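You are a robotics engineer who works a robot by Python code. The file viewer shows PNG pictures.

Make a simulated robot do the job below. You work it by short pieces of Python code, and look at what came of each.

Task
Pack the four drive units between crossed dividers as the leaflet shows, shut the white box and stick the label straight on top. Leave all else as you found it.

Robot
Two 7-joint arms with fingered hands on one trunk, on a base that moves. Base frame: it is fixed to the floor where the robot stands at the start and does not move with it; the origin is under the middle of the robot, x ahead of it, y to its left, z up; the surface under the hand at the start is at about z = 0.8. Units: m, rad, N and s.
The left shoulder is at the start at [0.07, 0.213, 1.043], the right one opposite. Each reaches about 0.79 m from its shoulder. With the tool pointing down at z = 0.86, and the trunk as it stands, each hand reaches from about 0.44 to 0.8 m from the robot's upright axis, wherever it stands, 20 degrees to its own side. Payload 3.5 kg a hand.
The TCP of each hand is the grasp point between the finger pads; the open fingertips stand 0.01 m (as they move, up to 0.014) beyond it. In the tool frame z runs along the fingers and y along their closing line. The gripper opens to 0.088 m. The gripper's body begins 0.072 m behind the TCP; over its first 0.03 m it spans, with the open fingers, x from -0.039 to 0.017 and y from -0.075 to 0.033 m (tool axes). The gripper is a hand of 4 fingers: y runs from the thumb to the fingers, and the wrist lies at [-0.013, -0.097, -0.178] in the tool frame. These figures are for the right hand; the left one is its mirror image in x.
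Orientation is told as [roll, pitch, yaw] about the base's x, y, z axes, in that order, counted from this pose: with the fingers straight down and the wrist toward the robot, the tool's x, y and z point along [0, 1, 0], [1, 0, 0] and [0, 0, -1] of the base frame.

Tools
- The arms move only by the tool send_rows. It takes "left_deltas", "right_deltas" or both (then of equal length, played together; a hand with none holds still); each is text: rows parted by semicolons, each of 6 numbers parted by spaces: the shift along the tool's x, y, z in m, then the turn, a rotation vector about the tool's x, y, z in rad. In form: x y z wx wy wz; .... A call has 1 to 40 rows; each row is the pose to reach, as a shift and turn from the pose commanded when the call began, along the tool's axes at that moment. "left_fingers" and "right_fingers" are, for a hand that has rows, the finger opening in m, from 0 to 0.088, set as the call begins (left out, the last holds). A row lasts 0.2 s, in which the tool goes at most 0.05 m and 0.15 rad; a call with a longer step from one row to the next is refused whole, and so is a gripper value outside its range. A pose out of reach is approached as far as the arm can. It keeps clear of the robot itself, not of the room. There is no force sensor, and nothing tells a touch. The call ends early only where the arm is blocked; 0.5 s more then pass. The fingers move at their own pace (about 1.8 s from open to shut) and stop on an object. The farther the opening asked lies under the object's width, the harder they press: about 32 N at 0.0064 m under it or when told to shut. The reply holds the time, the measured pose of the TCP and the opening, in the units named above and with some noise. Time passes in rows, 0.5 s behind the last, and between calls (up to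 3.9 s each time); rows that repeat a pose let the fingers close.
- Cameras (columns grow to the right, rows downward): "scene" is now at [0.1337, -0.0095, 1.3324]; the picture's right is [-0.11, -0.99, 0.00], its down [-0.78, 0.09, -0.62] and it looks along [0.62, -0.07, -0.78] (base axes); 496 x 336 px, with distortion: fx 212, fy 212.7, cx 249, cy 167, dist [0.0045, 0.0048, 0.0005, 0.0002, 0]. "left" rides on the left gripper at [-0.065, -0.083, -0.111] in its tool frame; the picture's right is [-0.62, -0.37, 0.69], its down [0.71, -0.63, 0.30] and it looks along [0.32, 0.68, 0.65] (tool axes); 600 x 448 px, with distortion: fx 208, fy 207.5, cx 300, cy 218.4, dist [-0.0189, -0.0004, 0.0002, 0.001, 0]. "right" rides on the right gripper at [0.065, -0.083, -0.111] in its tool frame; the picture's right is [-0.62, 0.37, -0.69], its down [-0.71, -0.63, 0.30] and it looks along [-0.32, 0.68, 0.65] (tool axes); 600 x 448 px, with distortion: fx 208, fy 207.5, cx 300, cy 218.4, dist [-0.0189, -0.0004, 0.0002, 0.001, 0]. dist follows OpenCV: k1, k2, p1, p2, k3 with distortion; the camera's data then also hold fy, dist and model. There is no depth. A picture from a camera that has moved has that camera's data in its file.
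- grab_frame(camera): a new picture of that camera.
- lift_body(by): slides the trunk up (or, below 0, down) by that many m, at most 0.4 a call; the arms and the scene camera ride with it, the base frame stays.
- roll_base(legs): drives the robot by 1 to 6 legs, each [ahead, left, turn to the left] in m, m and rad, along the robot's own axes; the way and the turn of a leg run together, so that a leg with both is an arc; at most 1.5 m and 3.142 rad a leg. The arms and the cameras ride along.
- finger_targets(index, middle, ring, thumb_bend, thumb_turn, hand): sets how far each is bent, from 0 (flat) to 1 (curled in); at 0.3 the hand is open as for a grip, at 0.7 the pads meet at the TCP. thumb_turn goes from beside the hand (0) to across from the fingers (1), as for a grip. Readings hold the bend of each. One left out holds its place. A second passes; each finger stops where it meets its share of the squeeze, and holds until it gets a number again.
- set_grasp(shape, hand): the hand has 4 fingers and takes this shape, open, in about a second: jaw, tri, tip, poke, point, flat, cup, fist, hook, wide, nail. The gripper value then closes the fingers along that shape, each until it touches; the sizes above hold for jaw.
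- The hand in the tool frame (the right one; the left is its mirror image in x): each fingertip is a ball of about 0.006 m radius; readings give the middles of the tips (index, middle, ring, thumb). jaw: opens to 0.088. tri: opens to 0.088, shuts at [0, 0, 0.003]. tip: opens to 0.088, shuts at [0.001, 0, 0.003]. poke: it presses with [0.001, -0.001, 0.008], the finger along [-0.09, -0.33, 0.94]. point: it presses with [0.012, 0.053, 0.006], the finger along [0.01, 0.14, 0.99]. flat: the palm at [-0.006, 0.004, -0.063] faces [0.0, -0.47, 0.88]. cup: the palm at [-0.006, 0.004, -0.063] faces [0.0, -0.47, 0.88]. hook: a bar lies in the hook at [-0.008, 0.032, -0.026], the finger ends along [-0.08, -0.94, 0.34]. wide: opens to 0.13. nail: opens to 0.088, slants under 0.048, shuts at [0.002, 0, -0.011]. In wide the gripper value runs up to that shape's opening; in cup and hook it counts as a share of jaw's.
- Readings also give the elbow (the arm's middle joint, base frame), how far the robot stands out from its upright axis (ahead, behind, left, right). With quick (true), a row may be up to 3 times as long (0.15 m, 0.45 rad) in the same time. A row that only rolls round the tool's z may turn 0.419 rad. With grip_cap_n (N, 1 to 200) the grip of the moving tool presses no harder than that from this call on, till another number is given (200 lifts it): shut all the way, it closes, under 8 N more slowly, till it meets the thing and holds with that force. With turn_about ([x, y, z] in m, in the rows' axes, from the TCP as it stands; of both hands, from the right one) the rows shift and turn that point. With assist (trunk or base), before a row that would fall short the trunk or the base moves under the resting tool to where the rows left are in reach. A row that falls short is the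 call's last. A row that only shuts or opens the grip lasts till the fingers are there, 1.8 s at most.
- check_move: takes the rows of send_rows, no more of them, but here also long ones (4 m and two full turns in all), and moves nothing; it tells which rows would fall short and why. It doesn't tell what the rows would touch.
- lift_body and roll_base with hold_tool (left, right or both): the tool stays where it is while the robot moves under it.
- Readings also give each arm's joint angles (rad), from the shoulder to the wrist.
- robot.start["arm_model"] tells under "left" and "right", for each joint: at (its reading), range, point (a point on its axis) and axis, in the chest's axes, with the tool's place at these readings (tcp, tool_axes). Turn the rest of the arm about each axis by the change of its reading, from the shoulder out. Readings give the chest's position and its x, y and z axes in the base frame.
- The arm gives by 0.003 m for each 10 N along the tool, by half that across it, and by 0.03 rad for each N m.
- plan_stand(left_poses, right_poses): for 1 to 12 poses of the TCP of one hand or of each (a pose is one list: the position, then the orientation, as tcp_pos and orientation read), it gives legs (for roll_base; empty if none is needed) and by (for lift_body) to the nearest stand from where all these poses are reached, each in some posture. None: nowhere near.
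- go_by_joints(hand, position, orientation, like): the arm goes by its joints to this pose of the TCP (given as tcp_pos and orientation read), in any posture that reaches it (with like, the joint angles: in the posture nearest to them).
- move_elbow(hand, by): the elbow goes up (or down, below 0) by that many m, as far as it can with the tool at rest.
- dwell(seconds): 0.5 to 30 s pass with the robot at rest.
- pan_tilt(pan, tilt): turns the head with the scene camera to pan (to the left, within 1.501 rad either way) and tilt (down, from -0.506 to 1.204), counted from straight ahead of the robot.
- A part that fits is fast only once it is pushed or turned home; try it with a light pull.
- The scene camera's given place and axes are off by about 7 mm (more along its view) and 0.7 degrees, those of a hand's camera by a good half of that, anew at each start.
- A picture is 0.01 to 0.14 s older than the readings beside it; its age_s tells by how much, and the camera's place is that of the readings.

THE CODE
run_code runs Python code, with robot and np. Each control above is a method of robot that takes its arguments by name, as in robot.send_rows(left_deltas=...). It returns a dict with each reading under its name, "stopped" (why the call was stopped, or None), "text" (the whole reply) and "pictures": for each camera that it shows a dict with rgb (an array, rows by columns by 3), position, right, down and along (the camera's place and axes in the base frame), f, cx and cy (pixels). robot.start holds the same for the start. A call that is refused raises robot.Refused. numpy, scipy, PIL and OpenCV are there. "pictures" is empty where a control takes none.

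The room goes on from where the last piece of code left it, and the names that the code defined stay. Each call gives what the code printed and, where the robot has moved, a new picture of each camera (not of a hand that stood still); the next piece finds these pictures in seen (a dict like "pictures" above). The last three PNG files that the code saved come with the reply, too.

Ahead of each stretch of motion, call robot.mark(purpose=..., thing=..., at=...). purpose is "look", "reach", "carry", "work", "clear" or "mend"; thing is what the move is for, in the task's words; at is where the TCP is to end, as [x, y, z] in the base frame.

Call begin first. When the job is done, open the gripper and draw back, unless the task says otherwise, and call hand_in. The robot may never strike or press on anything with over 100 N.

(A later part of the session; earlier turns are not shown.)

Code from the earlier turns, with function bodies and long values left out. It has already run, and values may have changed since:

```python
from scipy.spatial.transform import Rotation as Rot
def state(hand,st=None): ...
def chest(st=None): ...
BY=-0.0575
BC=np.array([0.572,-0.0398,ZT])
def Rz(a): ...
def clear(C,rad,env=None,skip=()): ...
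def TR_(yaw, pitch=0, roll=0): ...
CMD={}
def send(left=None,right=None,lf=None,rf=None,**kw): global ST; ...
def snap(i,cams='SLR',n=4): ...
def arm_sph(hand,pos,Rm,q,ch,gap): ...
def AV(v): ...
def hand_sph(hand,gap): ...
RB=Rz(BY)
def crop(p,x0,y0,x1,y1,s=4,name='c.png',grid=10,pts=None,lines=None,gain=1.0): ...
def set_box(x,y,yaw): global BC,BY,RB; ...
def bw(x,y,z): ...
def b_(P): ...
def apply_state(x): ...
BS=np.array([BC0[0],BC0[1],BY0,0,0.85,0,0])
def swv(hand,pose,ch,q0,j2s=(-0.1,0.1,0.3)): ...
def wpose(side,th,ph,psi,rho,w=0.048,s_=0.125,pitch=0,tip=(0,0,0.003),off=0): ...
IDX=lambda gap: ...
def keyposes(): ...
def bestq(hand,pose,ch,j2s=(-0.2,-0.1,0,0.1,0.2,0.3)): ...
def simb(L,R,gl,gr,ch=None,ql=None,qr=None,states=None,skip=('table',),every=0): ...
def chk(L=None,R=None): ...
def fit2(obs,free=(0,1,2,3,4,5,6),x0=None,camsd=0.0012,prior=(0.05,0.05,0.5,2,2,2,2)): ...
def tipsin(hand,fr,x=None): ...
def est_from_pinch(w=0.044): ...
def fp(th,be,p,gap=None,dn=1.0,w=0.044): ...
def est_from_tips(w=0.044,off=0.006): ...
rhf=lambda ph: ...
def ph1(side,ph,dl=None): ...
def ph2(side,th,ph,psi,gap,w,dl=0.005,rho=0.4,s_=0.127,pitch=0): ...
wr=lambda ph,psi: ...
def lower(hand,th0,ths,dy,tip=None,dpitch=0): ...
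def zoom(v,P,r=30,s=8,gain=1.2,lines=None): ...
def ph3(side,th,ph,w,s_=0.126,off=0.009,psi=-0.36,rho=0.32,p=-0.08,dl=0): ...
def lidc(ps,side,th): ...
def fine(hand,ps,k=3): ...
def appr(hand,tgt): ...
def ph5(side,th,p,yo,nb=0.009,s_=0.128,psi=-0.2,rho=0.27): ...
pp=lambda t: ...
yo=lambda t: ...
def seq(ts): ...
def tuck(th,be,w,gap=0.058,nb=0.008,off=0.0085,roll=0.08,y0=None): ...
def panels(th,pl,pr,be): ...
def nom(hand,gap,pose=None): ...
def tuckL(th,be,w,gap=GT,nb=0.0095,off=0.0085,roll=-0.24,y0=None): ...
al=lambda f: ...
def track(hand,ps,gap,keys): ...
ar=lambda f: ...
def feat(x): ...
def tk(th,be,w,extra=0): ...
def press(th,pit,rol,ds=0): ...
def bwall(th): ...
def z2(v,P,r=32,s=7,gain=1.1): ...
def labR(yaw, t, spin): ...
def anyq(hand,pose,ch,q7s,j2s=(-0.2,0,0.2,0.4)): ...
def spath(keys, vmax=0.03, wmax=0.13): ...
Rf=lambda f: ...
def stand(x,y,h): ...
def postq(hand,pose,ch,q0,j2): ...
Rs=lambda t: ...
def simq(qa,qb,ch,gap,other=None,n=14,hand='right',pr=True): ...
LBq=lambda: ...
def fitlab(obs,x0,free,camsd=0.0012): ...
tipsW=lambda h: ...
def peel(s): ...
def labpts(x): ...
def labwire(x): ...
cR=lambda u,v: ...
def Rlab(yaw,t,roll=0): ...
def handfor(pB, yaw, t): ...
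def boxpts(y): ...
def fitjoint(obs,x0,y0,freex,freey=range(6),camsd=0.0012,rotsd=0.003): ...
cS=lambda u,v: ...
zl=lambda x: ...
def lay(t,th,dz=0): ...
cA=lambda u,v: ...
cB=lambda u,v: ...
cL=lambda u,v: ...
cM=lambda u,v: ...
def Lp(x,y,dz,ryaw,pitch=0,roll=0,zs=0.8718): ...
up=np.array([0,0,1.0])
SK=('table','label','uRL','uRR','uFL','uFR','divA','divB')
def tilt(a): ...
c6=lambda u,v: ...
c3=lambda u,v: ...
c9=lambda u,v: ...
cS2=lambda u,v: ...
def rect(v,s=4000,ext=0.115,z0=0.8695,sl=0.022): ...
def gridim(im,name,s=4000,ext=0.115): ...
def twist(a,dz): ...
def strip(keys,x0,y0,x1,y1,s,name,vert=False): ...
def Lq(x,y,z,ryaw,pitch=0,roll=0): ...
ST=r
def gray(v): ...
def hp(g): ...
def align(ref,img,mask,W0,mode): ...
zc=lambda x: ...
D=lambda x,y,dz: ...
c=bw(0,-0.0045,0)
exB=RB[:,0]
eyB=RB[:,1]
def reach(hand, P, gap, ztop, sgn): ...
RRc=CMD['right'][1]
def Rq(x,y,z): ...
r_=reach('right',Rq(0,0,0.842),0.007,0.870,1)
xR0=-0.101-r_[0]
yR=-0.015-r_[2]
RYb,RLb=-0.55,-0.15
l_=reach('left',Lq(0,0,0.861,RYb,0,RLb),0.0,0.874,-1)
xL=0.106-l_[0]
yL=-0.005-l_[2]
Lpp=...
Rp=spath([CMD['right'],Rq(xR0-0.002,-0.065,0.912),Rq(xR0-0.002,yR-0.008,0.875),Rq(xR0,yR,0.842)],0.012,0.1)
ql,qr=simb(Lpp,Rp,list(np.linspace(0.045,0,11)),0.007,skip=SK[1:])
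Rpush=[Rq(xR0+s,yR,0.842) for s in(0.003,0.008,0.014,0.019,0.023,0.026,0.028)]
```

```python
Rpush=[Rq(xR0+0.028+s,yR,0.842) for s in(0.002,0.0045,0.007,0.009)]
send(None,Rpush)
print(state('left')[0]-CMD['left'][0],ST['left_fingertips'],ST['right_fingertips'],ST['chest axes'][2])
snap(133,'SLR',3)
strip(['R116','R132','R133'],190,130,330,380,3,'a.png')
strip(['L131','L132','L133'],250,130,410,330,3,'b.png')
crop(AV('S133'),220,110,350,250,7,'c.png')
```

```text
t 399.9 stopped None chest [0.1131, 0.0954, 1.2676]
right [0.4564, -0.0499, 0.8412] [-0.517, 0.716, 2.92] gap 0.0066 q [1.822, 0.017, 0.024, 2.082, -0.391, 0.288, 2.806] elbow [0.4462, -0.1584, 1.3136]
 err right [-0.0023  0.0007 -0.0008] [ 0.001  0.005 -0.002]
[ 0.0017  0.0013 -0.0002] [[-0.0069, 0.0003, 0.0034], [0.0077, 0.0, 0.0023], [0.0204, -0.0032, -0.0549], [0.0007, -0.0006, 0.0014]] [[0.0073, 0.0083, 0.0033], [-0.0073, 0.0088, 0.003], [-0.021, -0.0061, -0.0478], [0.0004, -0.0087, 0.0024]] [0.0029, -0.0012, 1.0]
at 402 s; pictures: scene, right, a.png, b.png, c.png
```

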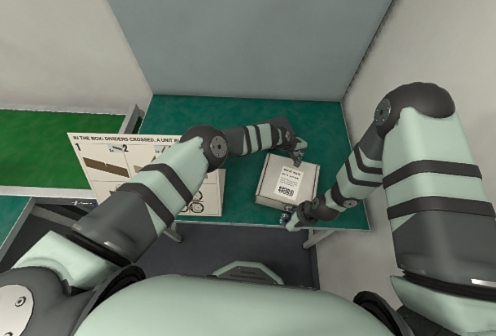

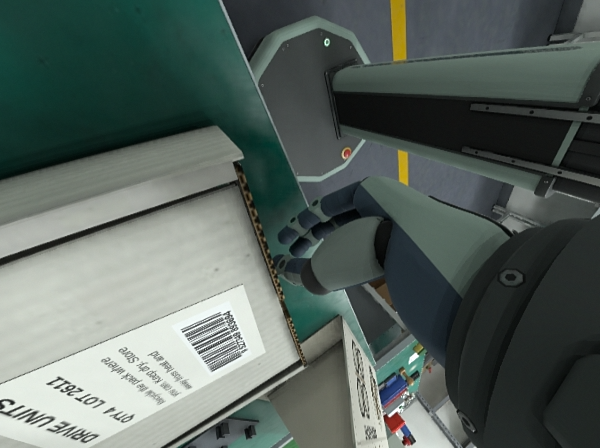

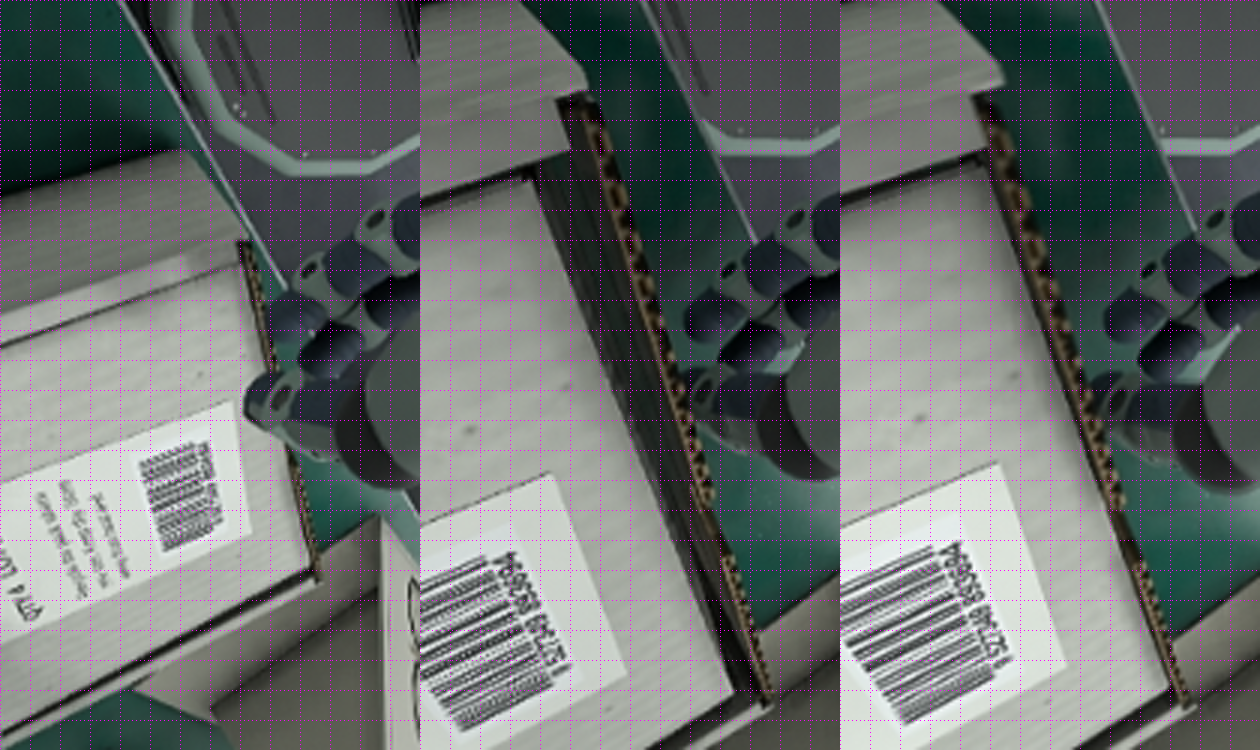

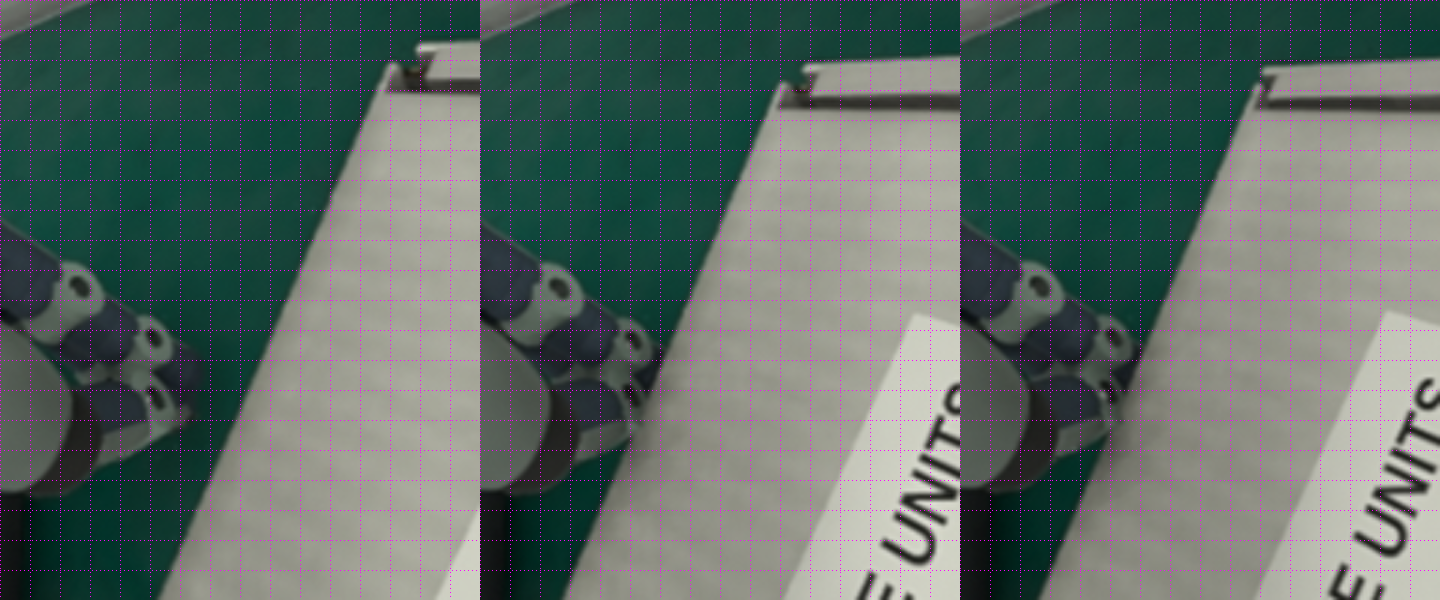

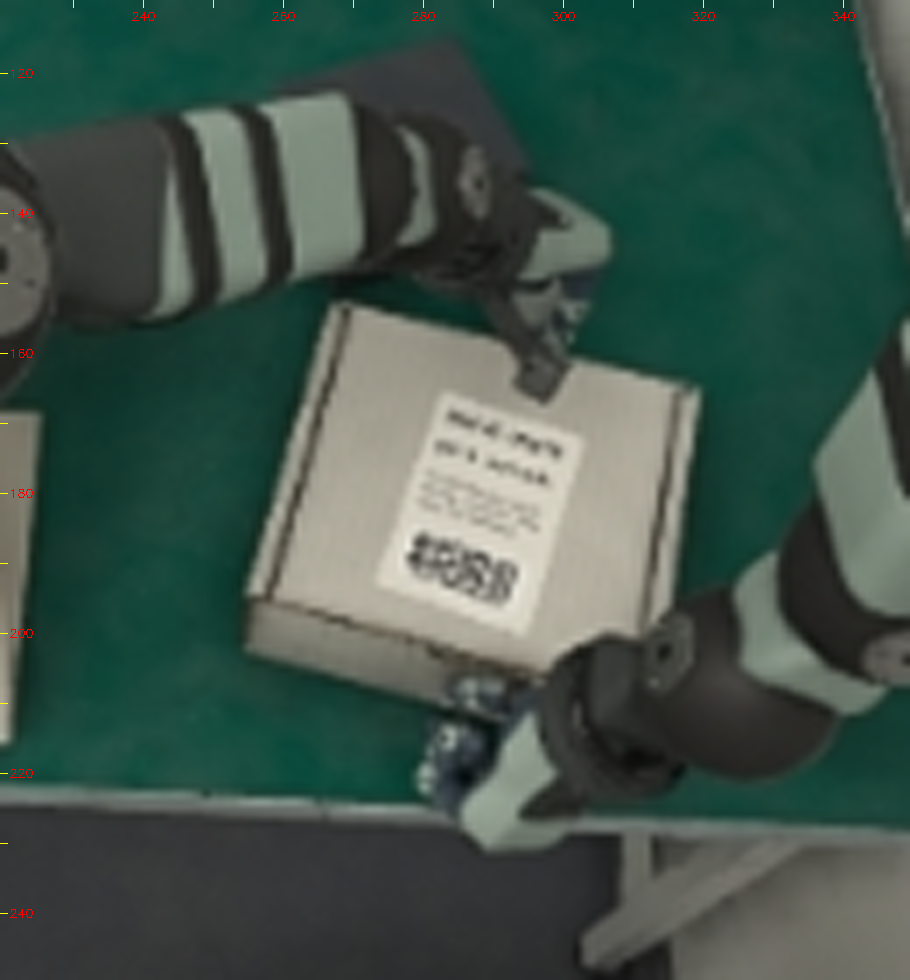

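```python
pL,RL=CMD['left'];pR,RR=CMD['right']
Lr=[(pL+exB*0.002,RL),(pL+exB*0.005+up*0.004,RL),(pL+exB*0.007+up*0.014,RL),(pL+exB*0.007+up*0.028,RL)]
Rr=[(pR-exB*0.004,RR),(pR-exB*0.010,RR),(pR-exB*0.018+up*0.003,RR),(pR-exB*0.024+up*0.010,RR)]
if chk(Lr,Rr).startswith('every'):
    robot.mark(purpose='clear',thing='white box',at=[float(v) for v in Lr[-1][0]])
    send(Lr,Rr)
    snap(134,'SLR',3)
    for k in('R134','L134'): crop(AV(k),0,0,600,448,2,k+'.png',grid=20)
    crop(AV('S134'),220,110,350,250,7,'c.png')
```

```text
every row is in reach
left fingertips at the last pose, as now bent (base frame): [[0.653, -0.12, 0.887], [0.665, -0.11, 0.886], [0.679, -0.094, 0.94], [0.659, -0.114, 0.888]]
right fingertips at the last pose, as now bent (base frame): [[0.432, -0.047, 0.842], [0.431, -0.034, 0.847], [0.406, -0.042, 0.895], [0.446, -0.044, 0.857]]
t 405.7 stopped None chest [0.1135, 0.0956, 1.2676]
left [0.6607, -0.1149, 0.8897] [-0.15, 0.003, -0.871] gap 0.0001 q [1.531, -0.314, 0.595, 0.785, 0.14, -0.23, -0.653] elbow [0.46, 0.1654, 1.2316]
right [0.436, -0.0438, 0.8531] [-0.519, 0.724, 2.917] gap 0.007 q [1.843, 0.012, 0.038, 2.175, -0.389, 0.365, 2.789] elbow [0.4442, -0.1562, 1.3211]
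 err left [0.0016 0.0005 0.0007] [0.002 0.002 0.001]
 err right [ 0.0001 -0.0008  0.0011] [ 0.001 -0.004 -0.003]
at 408 s; pictures: scene, right, left, R134.png, L134.png, c.png
```

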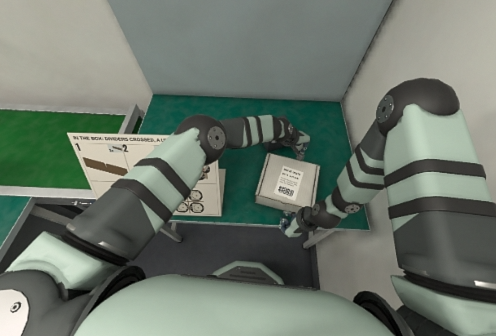

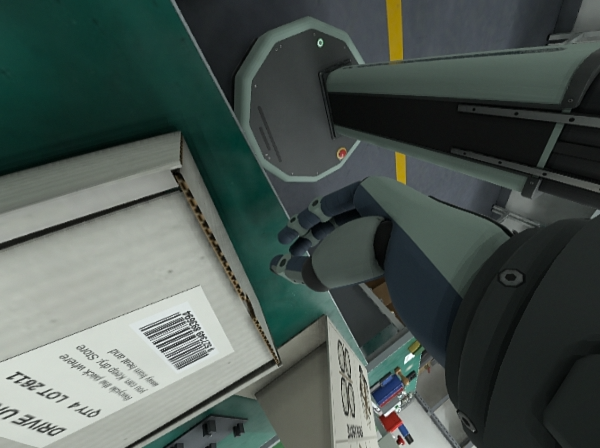

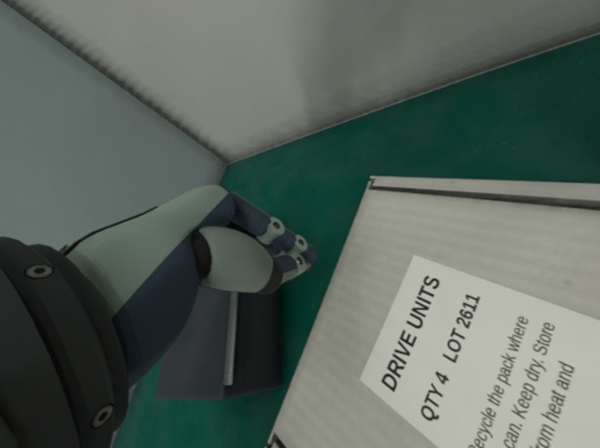

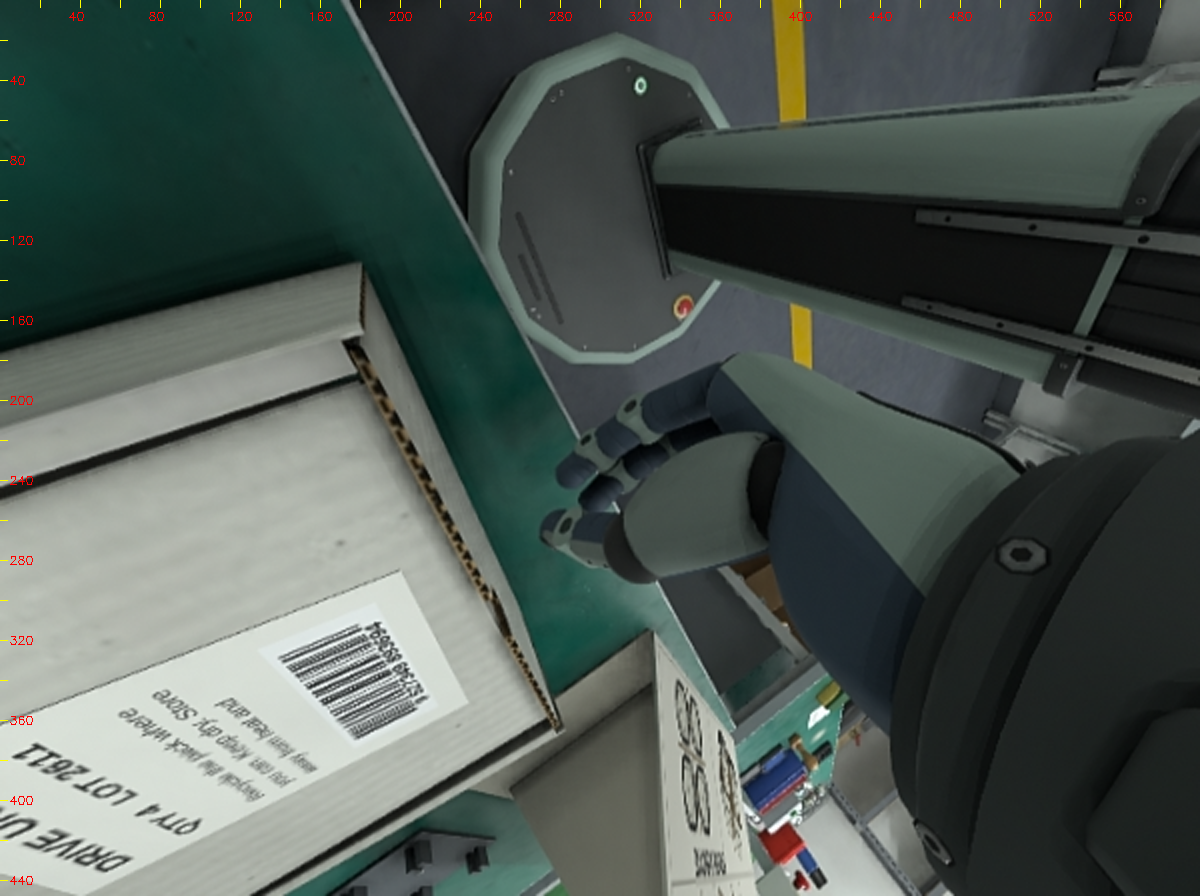

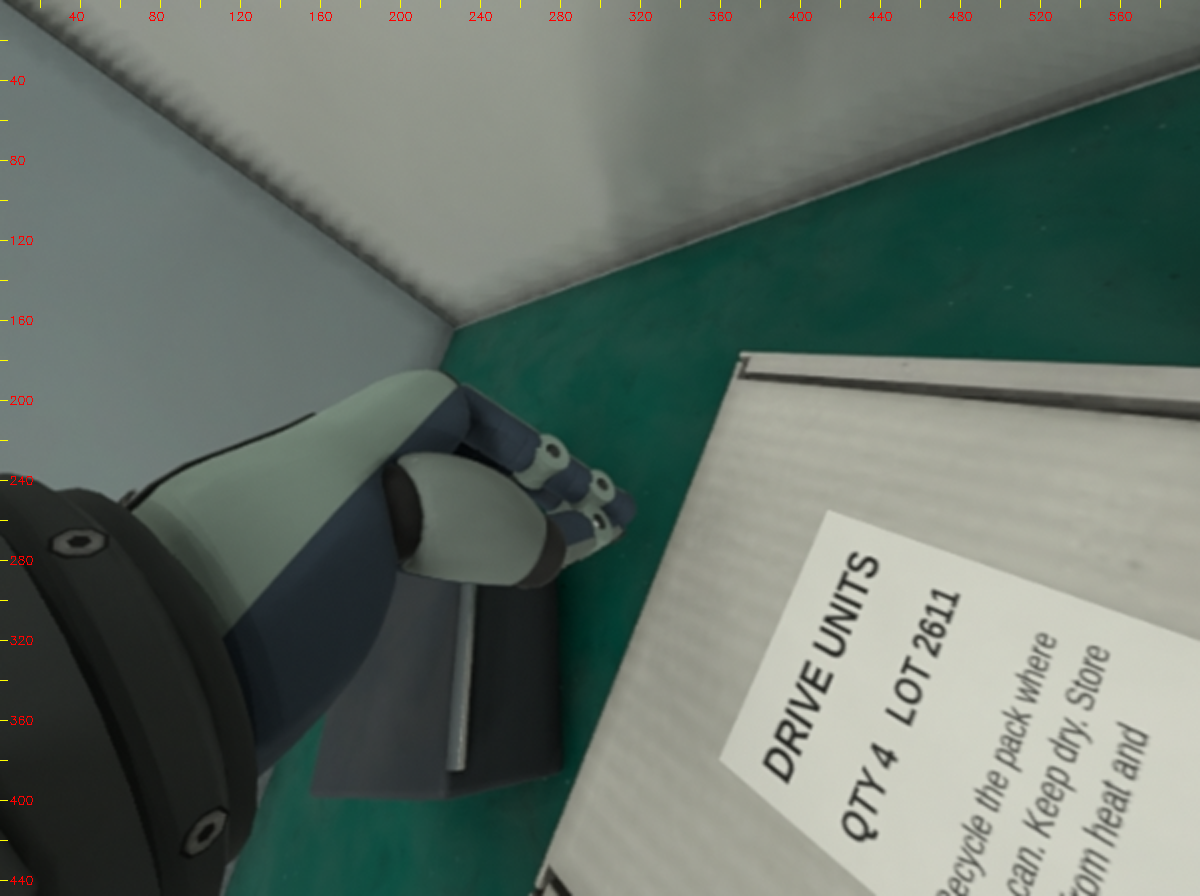

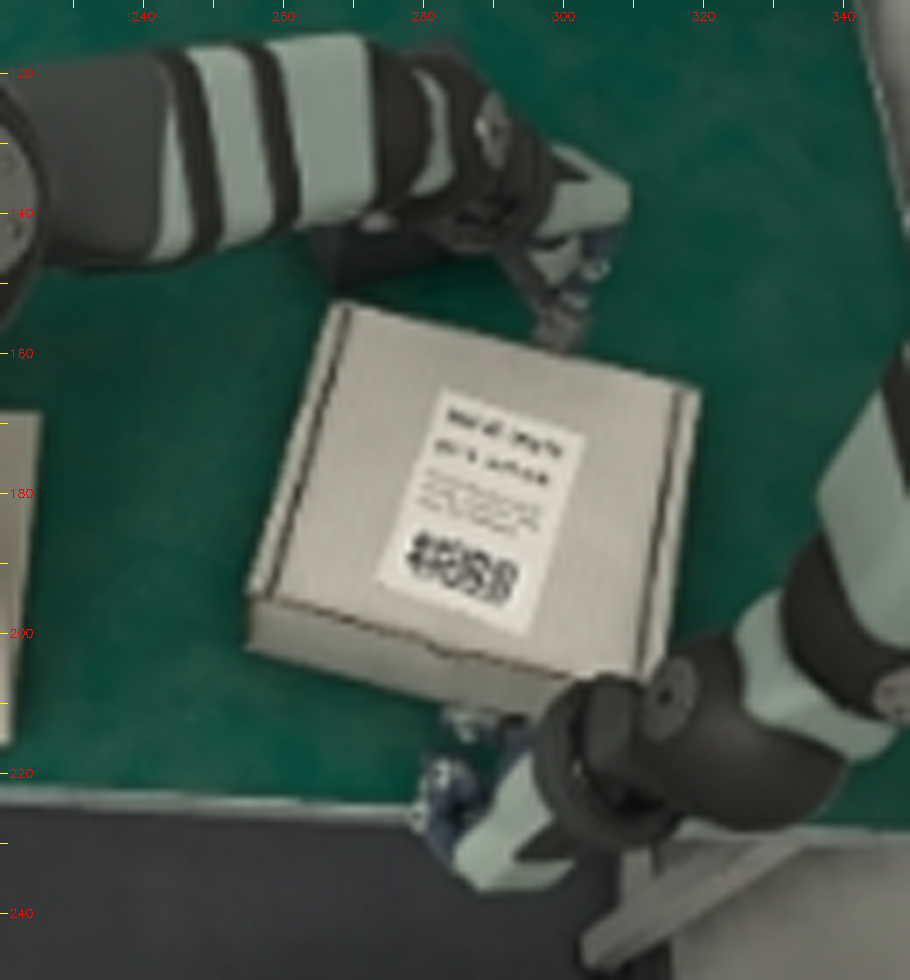

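```python
c=bw(0.0235,0.001,0);BS[0],BS[1],BS[2]=c[0],c[1],BY+0.025;apply_state(BS);print(BC,BY)
for v,nm in(('R134','a.png'),('L134','b.png'),('S134','c.png')): gridim(rect(v,z0=0.8712),nm)
pL,RL=CMD['left'];pR,RR=CMD['right']
Lf=spath([CMD['left'],(pL+[-0.003,0.002,0.035],RL),(pL+[-0.05,0.025,0.09],Rz(0.15)@RL),(np.array([0.53,-0.01,1.02]),TR_(-0.45,0,-0.1))],0.03,0.1)
Rf=spath([CMD['right'],(pR+[-0.012,-0.003,0.02],RR),(pR+[-0.018,-0.03,0.055],RR),(pR+[-0.018,-0.07,0.08],Rot.from_rotvec(eyB*0.15).as_matrix()@RR)],0.018,0.1)
print(len(Lf),len(Rf))
gl=[min(0.07,0.01*(i+1)) for i in range(12)];gr=[min(0.07,0.007+0.01*(i+1)) for i in range(12)]
ql,qr=simb(Lf,Rf,gl,gr,skip=SK[1:])
ch=chest()[0]
for h,P,q in(('left',Lf[-1],ql),('right',Rf[-1],qr)):
    C,rad=arm_sph(h,*P,q,ch,0.07);print(h,[clear(C+Rz(-0.106)@[-s,0,0],rad) for s in(0,0.06,0.12)])
t=chk(Lf,Rf)
```

```text
[ 0.5612 -0.0661  0.797 ] -0.2975
10 9
left {'lid': (0.0178, 21, 0), 'bback': (0.0223, 21, 0), 'wingR': (0.0654, 0, 0), 'bright': (0.0666, 0, 0), 'bar': (0.0758, 8, 0)} margin 0.10
right {'bfront': (0.0233, 21, 0), 'flap': (0.0258, 21, 0), 'lid': (0.0288, 21, 0), 'table': (0.0407, 0, 0), 'bright': (0.0663, 26, 0)} margin 0.14
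hands (0.094, (45, 48), 5) elbow y -0.219 [ 2.13 -0.02  0.95  2.02  0.74  0.39  0.08] [ 2.18  0.22 -0.17  2.32 -0.4  -0.05  2.66]
left [{'lid': (0.136, 7), 'bfront': (0.141, 21), 'flap': (0.143, 21)}, {'lid': (0.138, 7), 'bfront': (0.141, 7), 'flap': (0.143, 7)}, {'bfront': (0.143, 7), 'lid': (0.144, 7), 'flap': (0.146, 7)}]
right [{'bfront': (0.069, 0), 'bright': (0.069, 0), 'flap': (0.072, 0)}, {'bfront': (0.094, 21), 'bright': (0.094, 21), 'wall': (0.095, 58)}, {'wall': (0.1, 58), 'bfront': (0.137, 21), 'bright': (0.137, 21)}]
every row is in reach
left fingertips at the last pose, as now bent (base frame): [[0.527, -0.016, 1.018], [0.533, -0.003, 1.017], [0.539, 0.015, 1.073], [0.529, -0.009, 1.019]]
right fingertips at the last pose, as now bent (base frame): [[0.413, -0.117, 0.922], [0.412, -0.104, 0.928], [0.395, -0.114, 0.978], [0.429, -0.114, 0.936]]
at 410 s; pictures: scene, a.png, b.png, c.png
```

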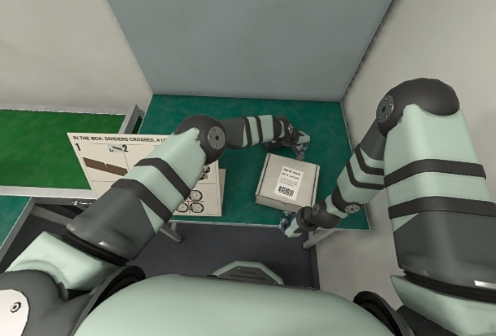

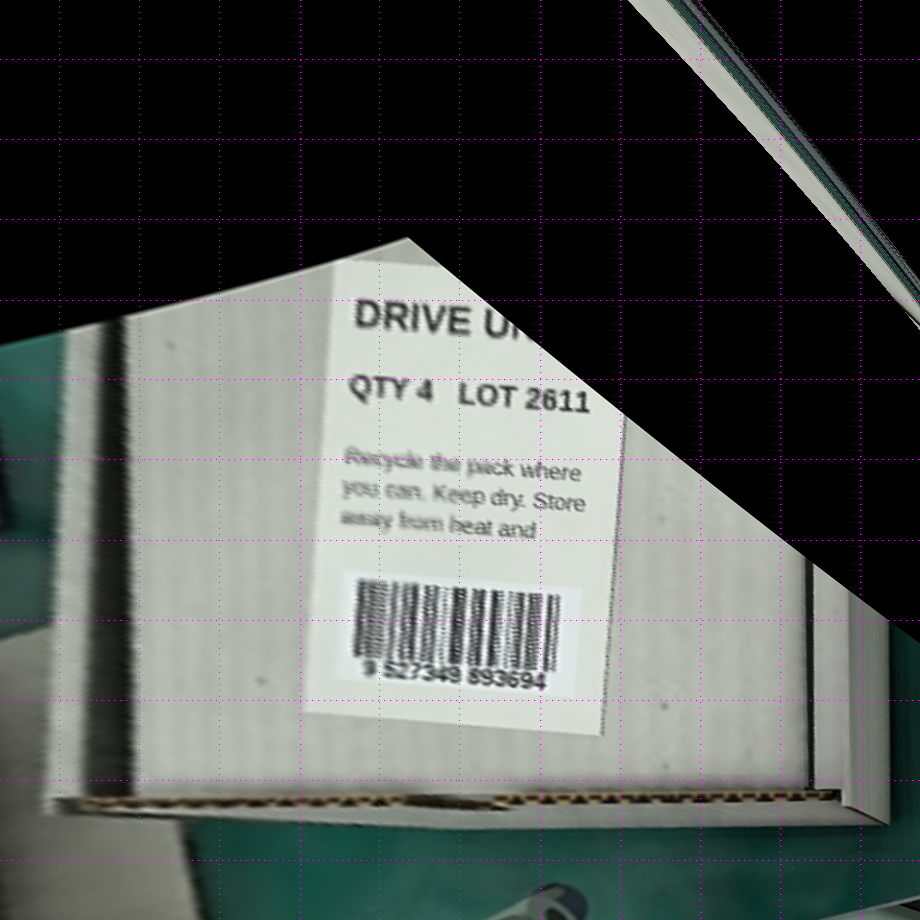

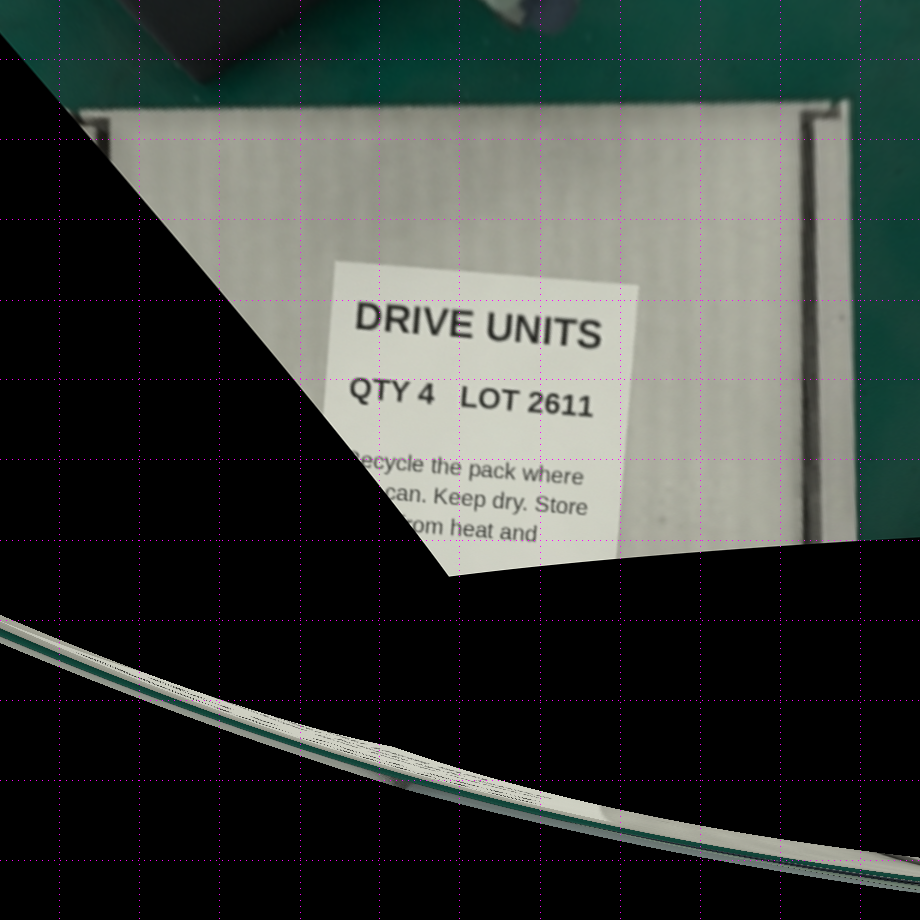

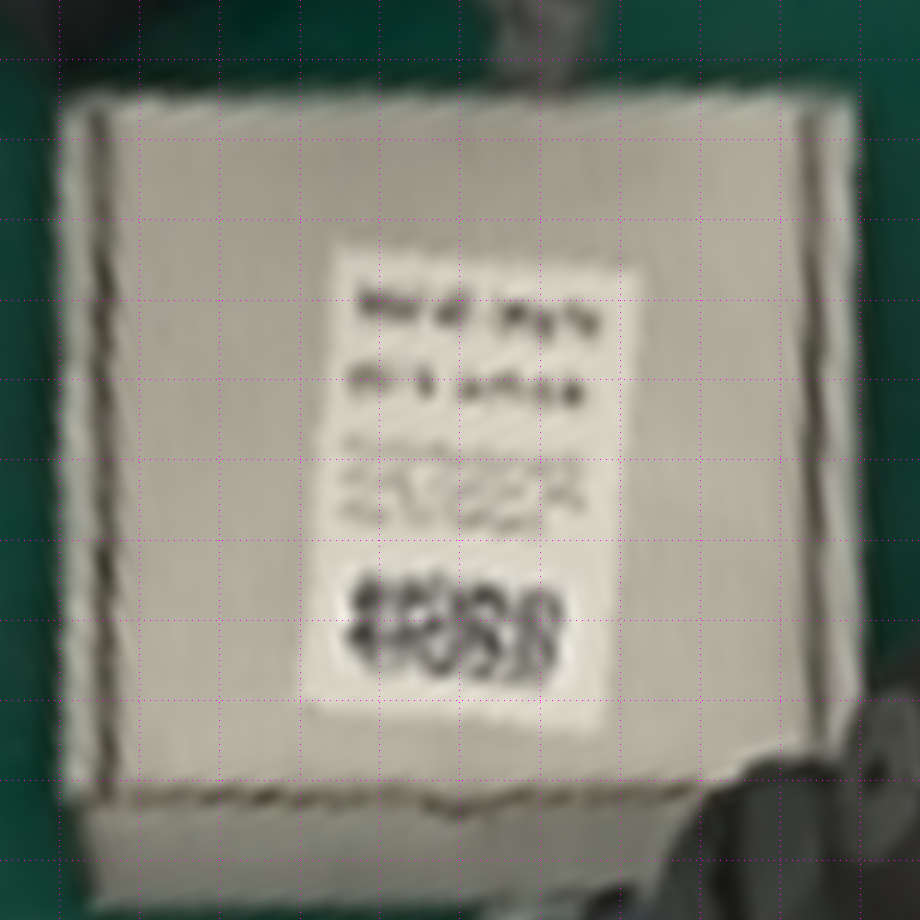

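```python
BS[2]=BY+0.010;c=bw(0.002,0,0);BS[0],BS[1]=c[0],c[1];apply_state(BS);exB=RB[:,0];eyB=RB[:,1]
gridim(rect('S134',z0=0.8712),'c.png')
zs=lambda x:0.8823+0.045*(x-0.025)
yl=lambda x:-0.0068+(0.045-x)*0.093
for ry in(-1.0,-1.3):
    E=lambda x,dz:Lq(x,yl(x),zs(x)+dz,ry,0,0)
    La_=spath([CMD['left'],Lq(0.095,-0.012,0.900,-0.7,0,-0.1),Lq(0.055,-0.008,0.896,ry+0.1,0,-0.02),E(0.038,0.005)],0.02,0.12)+[E(0.037,0.0),E(0.036,-0.002)]
    Lb=[E(x,-0.002) for x in(0.030,0.018,0.004,-0.010,-0.024,-0.038,-0.050,-0.057,-0.059)]
    print(ry,len(La_));simb(La_+Lb,[CMD['right']],0.0,0.007,skip=SK)
```

```text
-1.0 8
left {'lid': (-0.005, 7, 16), 'flap': (0.015, 21, 16), 'bfront': (0.0167, 22, 16), 'bback': (0.0167, 21, 0), 'wingR': (0.0644, 0, 0)} margin 0.10
right {'bfront': (0.0257, 21, 16), 'flap': (0.0285, 21, 16), 'lid': (0.0317, 22, 0), 'bright': (0.0656, 26, 0), 'wingR': (0.0734, 25, 0)} margin 0.22
hands (0.05, (0, 22), 16) elbow y -0.199 [ 1.7  -0.05  0.71  1.67  0.12  0.25 -1.12] [ 1.82  0.17  0.17  2.17 -0.21  0.34  2.73]
-1.3 10
left {'lid': (-0.005, 7, 18), 'flap': (0.0153, 0, 18), 'bback': (0.0163, 21, 0), 'bfront': (0.0172, 0, 18), 'wingL': (0.0636, 23, 18)} margin 0.10
right {'bfront': (0.0257, 21, 18), 'flap': (0.0285, 21, 18), 'lid': (0.0317, 22, 0), 'bright': (0.0656, 26, 0), 'wingR': (0.0734, 25, 0)} margin 0.22
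hands (0.048, (0, 22), 18) elbow y -0.203 [ 1.7  -0.07  0.65  1.57  0.   -0.02 -1.36] [ 1.82  0.19  0.18  2.17 -0.19  0.34  2.72]
at 410 s; pictures: c.png
```

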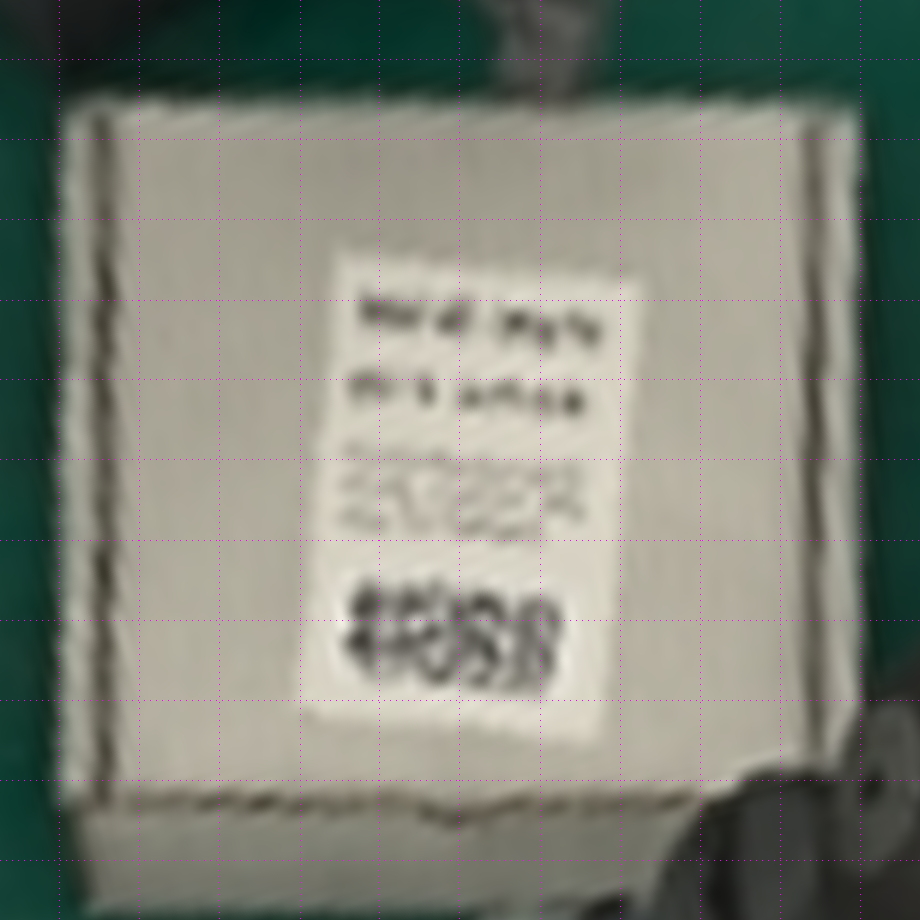

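```python
ry=-1.0;E=lambda x,dz:Lq(x,yl(x),zs(x)+dz,ry,0,0)
La_=spath([CMD['left'],Lq(0.095,-0.012,0.900,-0.7,0,-0.1),Lq(0.055,-0.008,0.896,ry+0.1,0,-0.02),E(0.038,0.005)],0.02,0.12)+[E(0.037,0.0),E(0.036,-0.002)]
Lb=[E(x,-0.002) for x in(0.030,0.018,0.004,-0.010,-0.024,-0.038,-0.050,-0.057,-0.059)]
if chk(La_+Lb,None).startswith('every'):
    robot.mark(purpose='work',thing='label',at=[float(v) for v in Lb[-1][0]])
    send(La_+Lb,None)
    print([np.r_[b_(T)[:2],T[2]].round(4).tolist() for T in tipsW('left')],ST['chest axes'][2])
    snap(135,'SLR',3)
    for v,nm in(('R135','a.png'),('L135','b.png')): gridim(rect(v,z0=0.8712),nm)
```

```text
every row is in reach
left fingertips at the last pose, as now bent (base frame): [[0.501, -0.049, 0.873], [0.515, -0.045, 0.874], [0.527, -0.038, 0.931], [0.507, -0.046, 0.875]]
t 416.3 stopped None chest [0.112, 0.0968, 1.273]
left [0.5068, -0.0461, 0.8793] [-0.002, -0.004, -1.285] gap 0.0001 q [1.782, -0.168, 0.545, 1.674, -0.038, 0.26, -0.997] elbow [0.4804, 0.2062, 1.3096]
 err left [-0.0005  0.0011  0.0028] [-0.004  0.001  0.002]
[[-0.0654, -0.0003, 0.8759], [-0.0533, 0.0079, 0.877], [-0.0444, 0.0177, 0.9341], [-0.0595, 0.0046, 0.8779]] [0.0029, -0.0011, 1.0]
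at 416 s; pictures: scene, left, a.png, b.png
```

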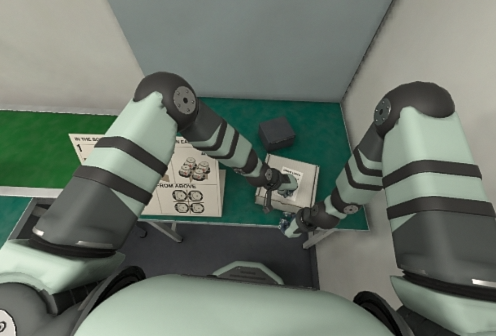

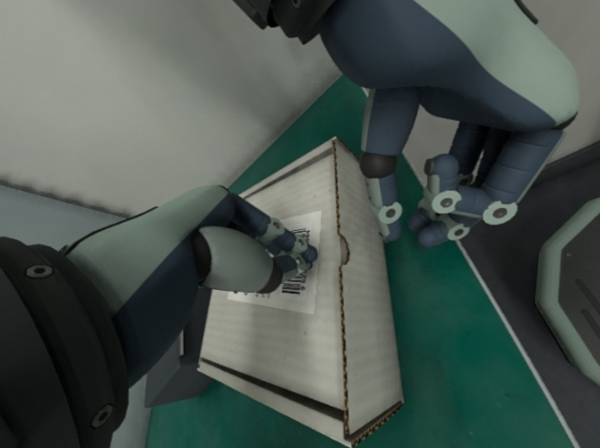

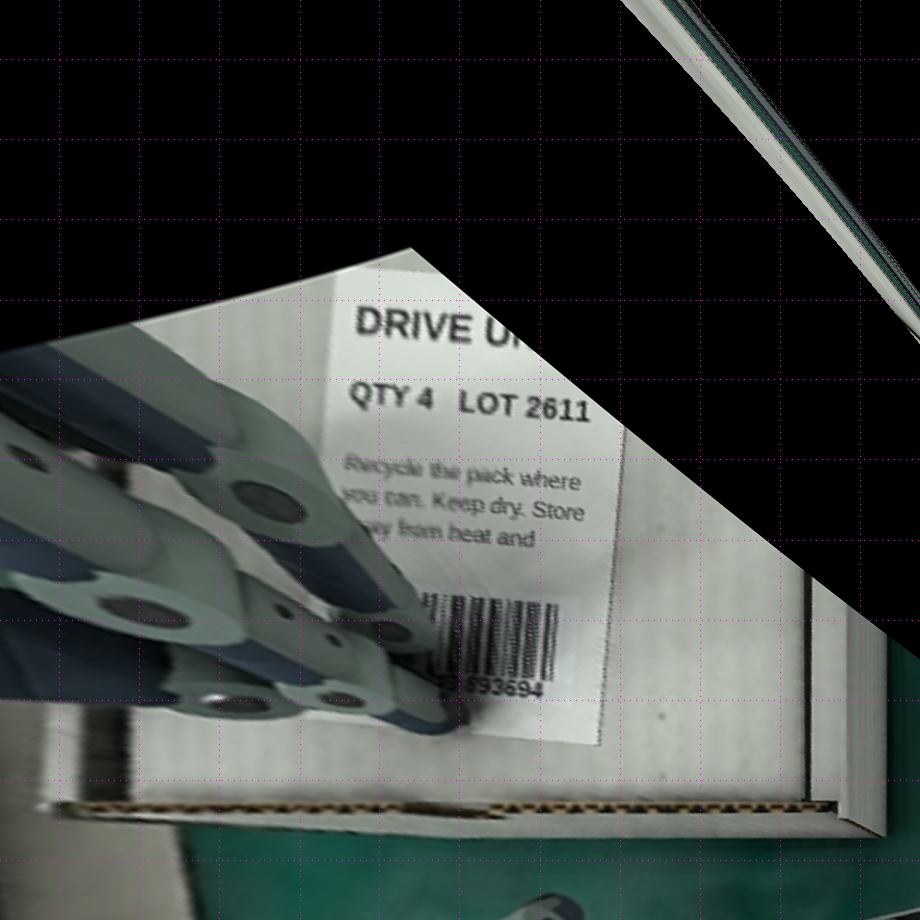

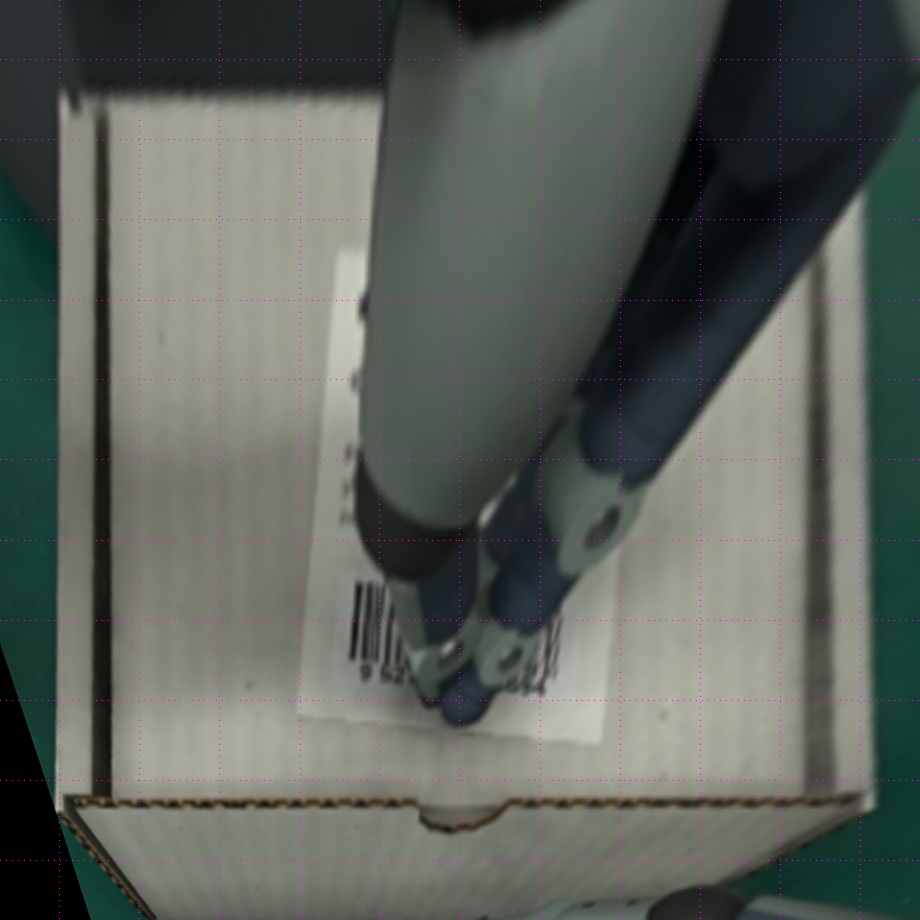

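```python
pL,RL=CMD['left'];pR,RR=CMD['right']
Lf=spath([CMD['left'],(pL+[0,0,0.03],RL),(pL+[-0.005,0.02,0.085],Rz(0.2)@RL),(np.array([0.49,0.02,1.01]),TR_(-0.75,0,-0.05))],0.025,0.1)
Rf=spath([CMD['right'],(pR+[-0.012,-0.003,0.02],RR),(pR+[-0.018,-0.03,0.055],RR),(pR+[-0.018,-0.07,0.08],Rot.from_rotvec(eyB*0.15).as_matrix()@RR)],0.018,0.1)
print(len(Lf),len(Rf))
ql,qr=simb(Lf,Rf,gl,gr,skip=SK[1:])
if chk(Lf,Rf).startswith('every'):
    robot.mark(purpose='clear',thing='white box',at=[float(v) for v in Lf[-1][0]])
    send(Lf,Rf,lf=0.07,rf=0.07)
    snap(136,'SLR',3)
    for k in('R136','L136'): crop(AV(k),0,0,600,448,2,k+'.png',grid=20)
```

```text
9 9
left {'lid': (0.0045, 7, 0), 'flap': (0.0173, 21, 0), 'bfront': (0.0177, 21, 0), 'wingL': (0.065, 23, 0), 'bleft': (0.068, 23, 0)} margin 0.24
right {'bfront': (0.0254, 21, 0), 'flap': (0.0279, 21, 0), 'lid': (0.0309, 21, 0), 'table': (0.0407, 0, 0), 'bright': (0.0687, 26, 0)} margin 0.15
hands (0.051, (21, 21), 0) elbow y -0.217 [ 2.19  0.03  0.8   2.2   0.45  0.47 -0.25] [ 2.16  0.22 -0.16  2.3  -0.4  -0.05  2.66]
every row is in reach
left fingertips at the last pose, as now bent (base frame): [[0.485, 0.015, 1.007], [0.495, 0.026, 1.007], [0.504, 0.04, 1.064], [0.49, 0.022, 1.009]]
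right fingertips at the last pose, as now bent (base frame): [[0.413, -0.117, 0.922], [0.412, -0.104, 0.928], [0.395, -0.114, 0.978], [0.429, -0.114, 0.936]]
t 418.6 stopped None chest [0.1118, 0.0968, 1.273]
left [0.4887, 0.0222, 1.0089] [-0.05, -0.001, -0.747] gap 0.068 q [2.25, -0.023, 0.737, 2.218, 0.365, 0.48, -0.213] elbow [0.442, 0.2507, 1.4402]
right [0.4163, -0.1126, 0.9336] [-0.533, 0.571, 2.908] gap 0.0701 q [2.162, 0.199, -0.183, 2.316, -0.436, -0.04, 2.658] elbow [0.402, -0.2121, 1.4101]
 err left [-0.0013  0.0022 -0.0011] [-0.001 -0.001  0.003]
 err right [-0.0016  0.0004  0.0016] [ 0.003 -0.001 -0.004]
at 419 s; pictures: scene, right, left, R136.png, L136.png
```

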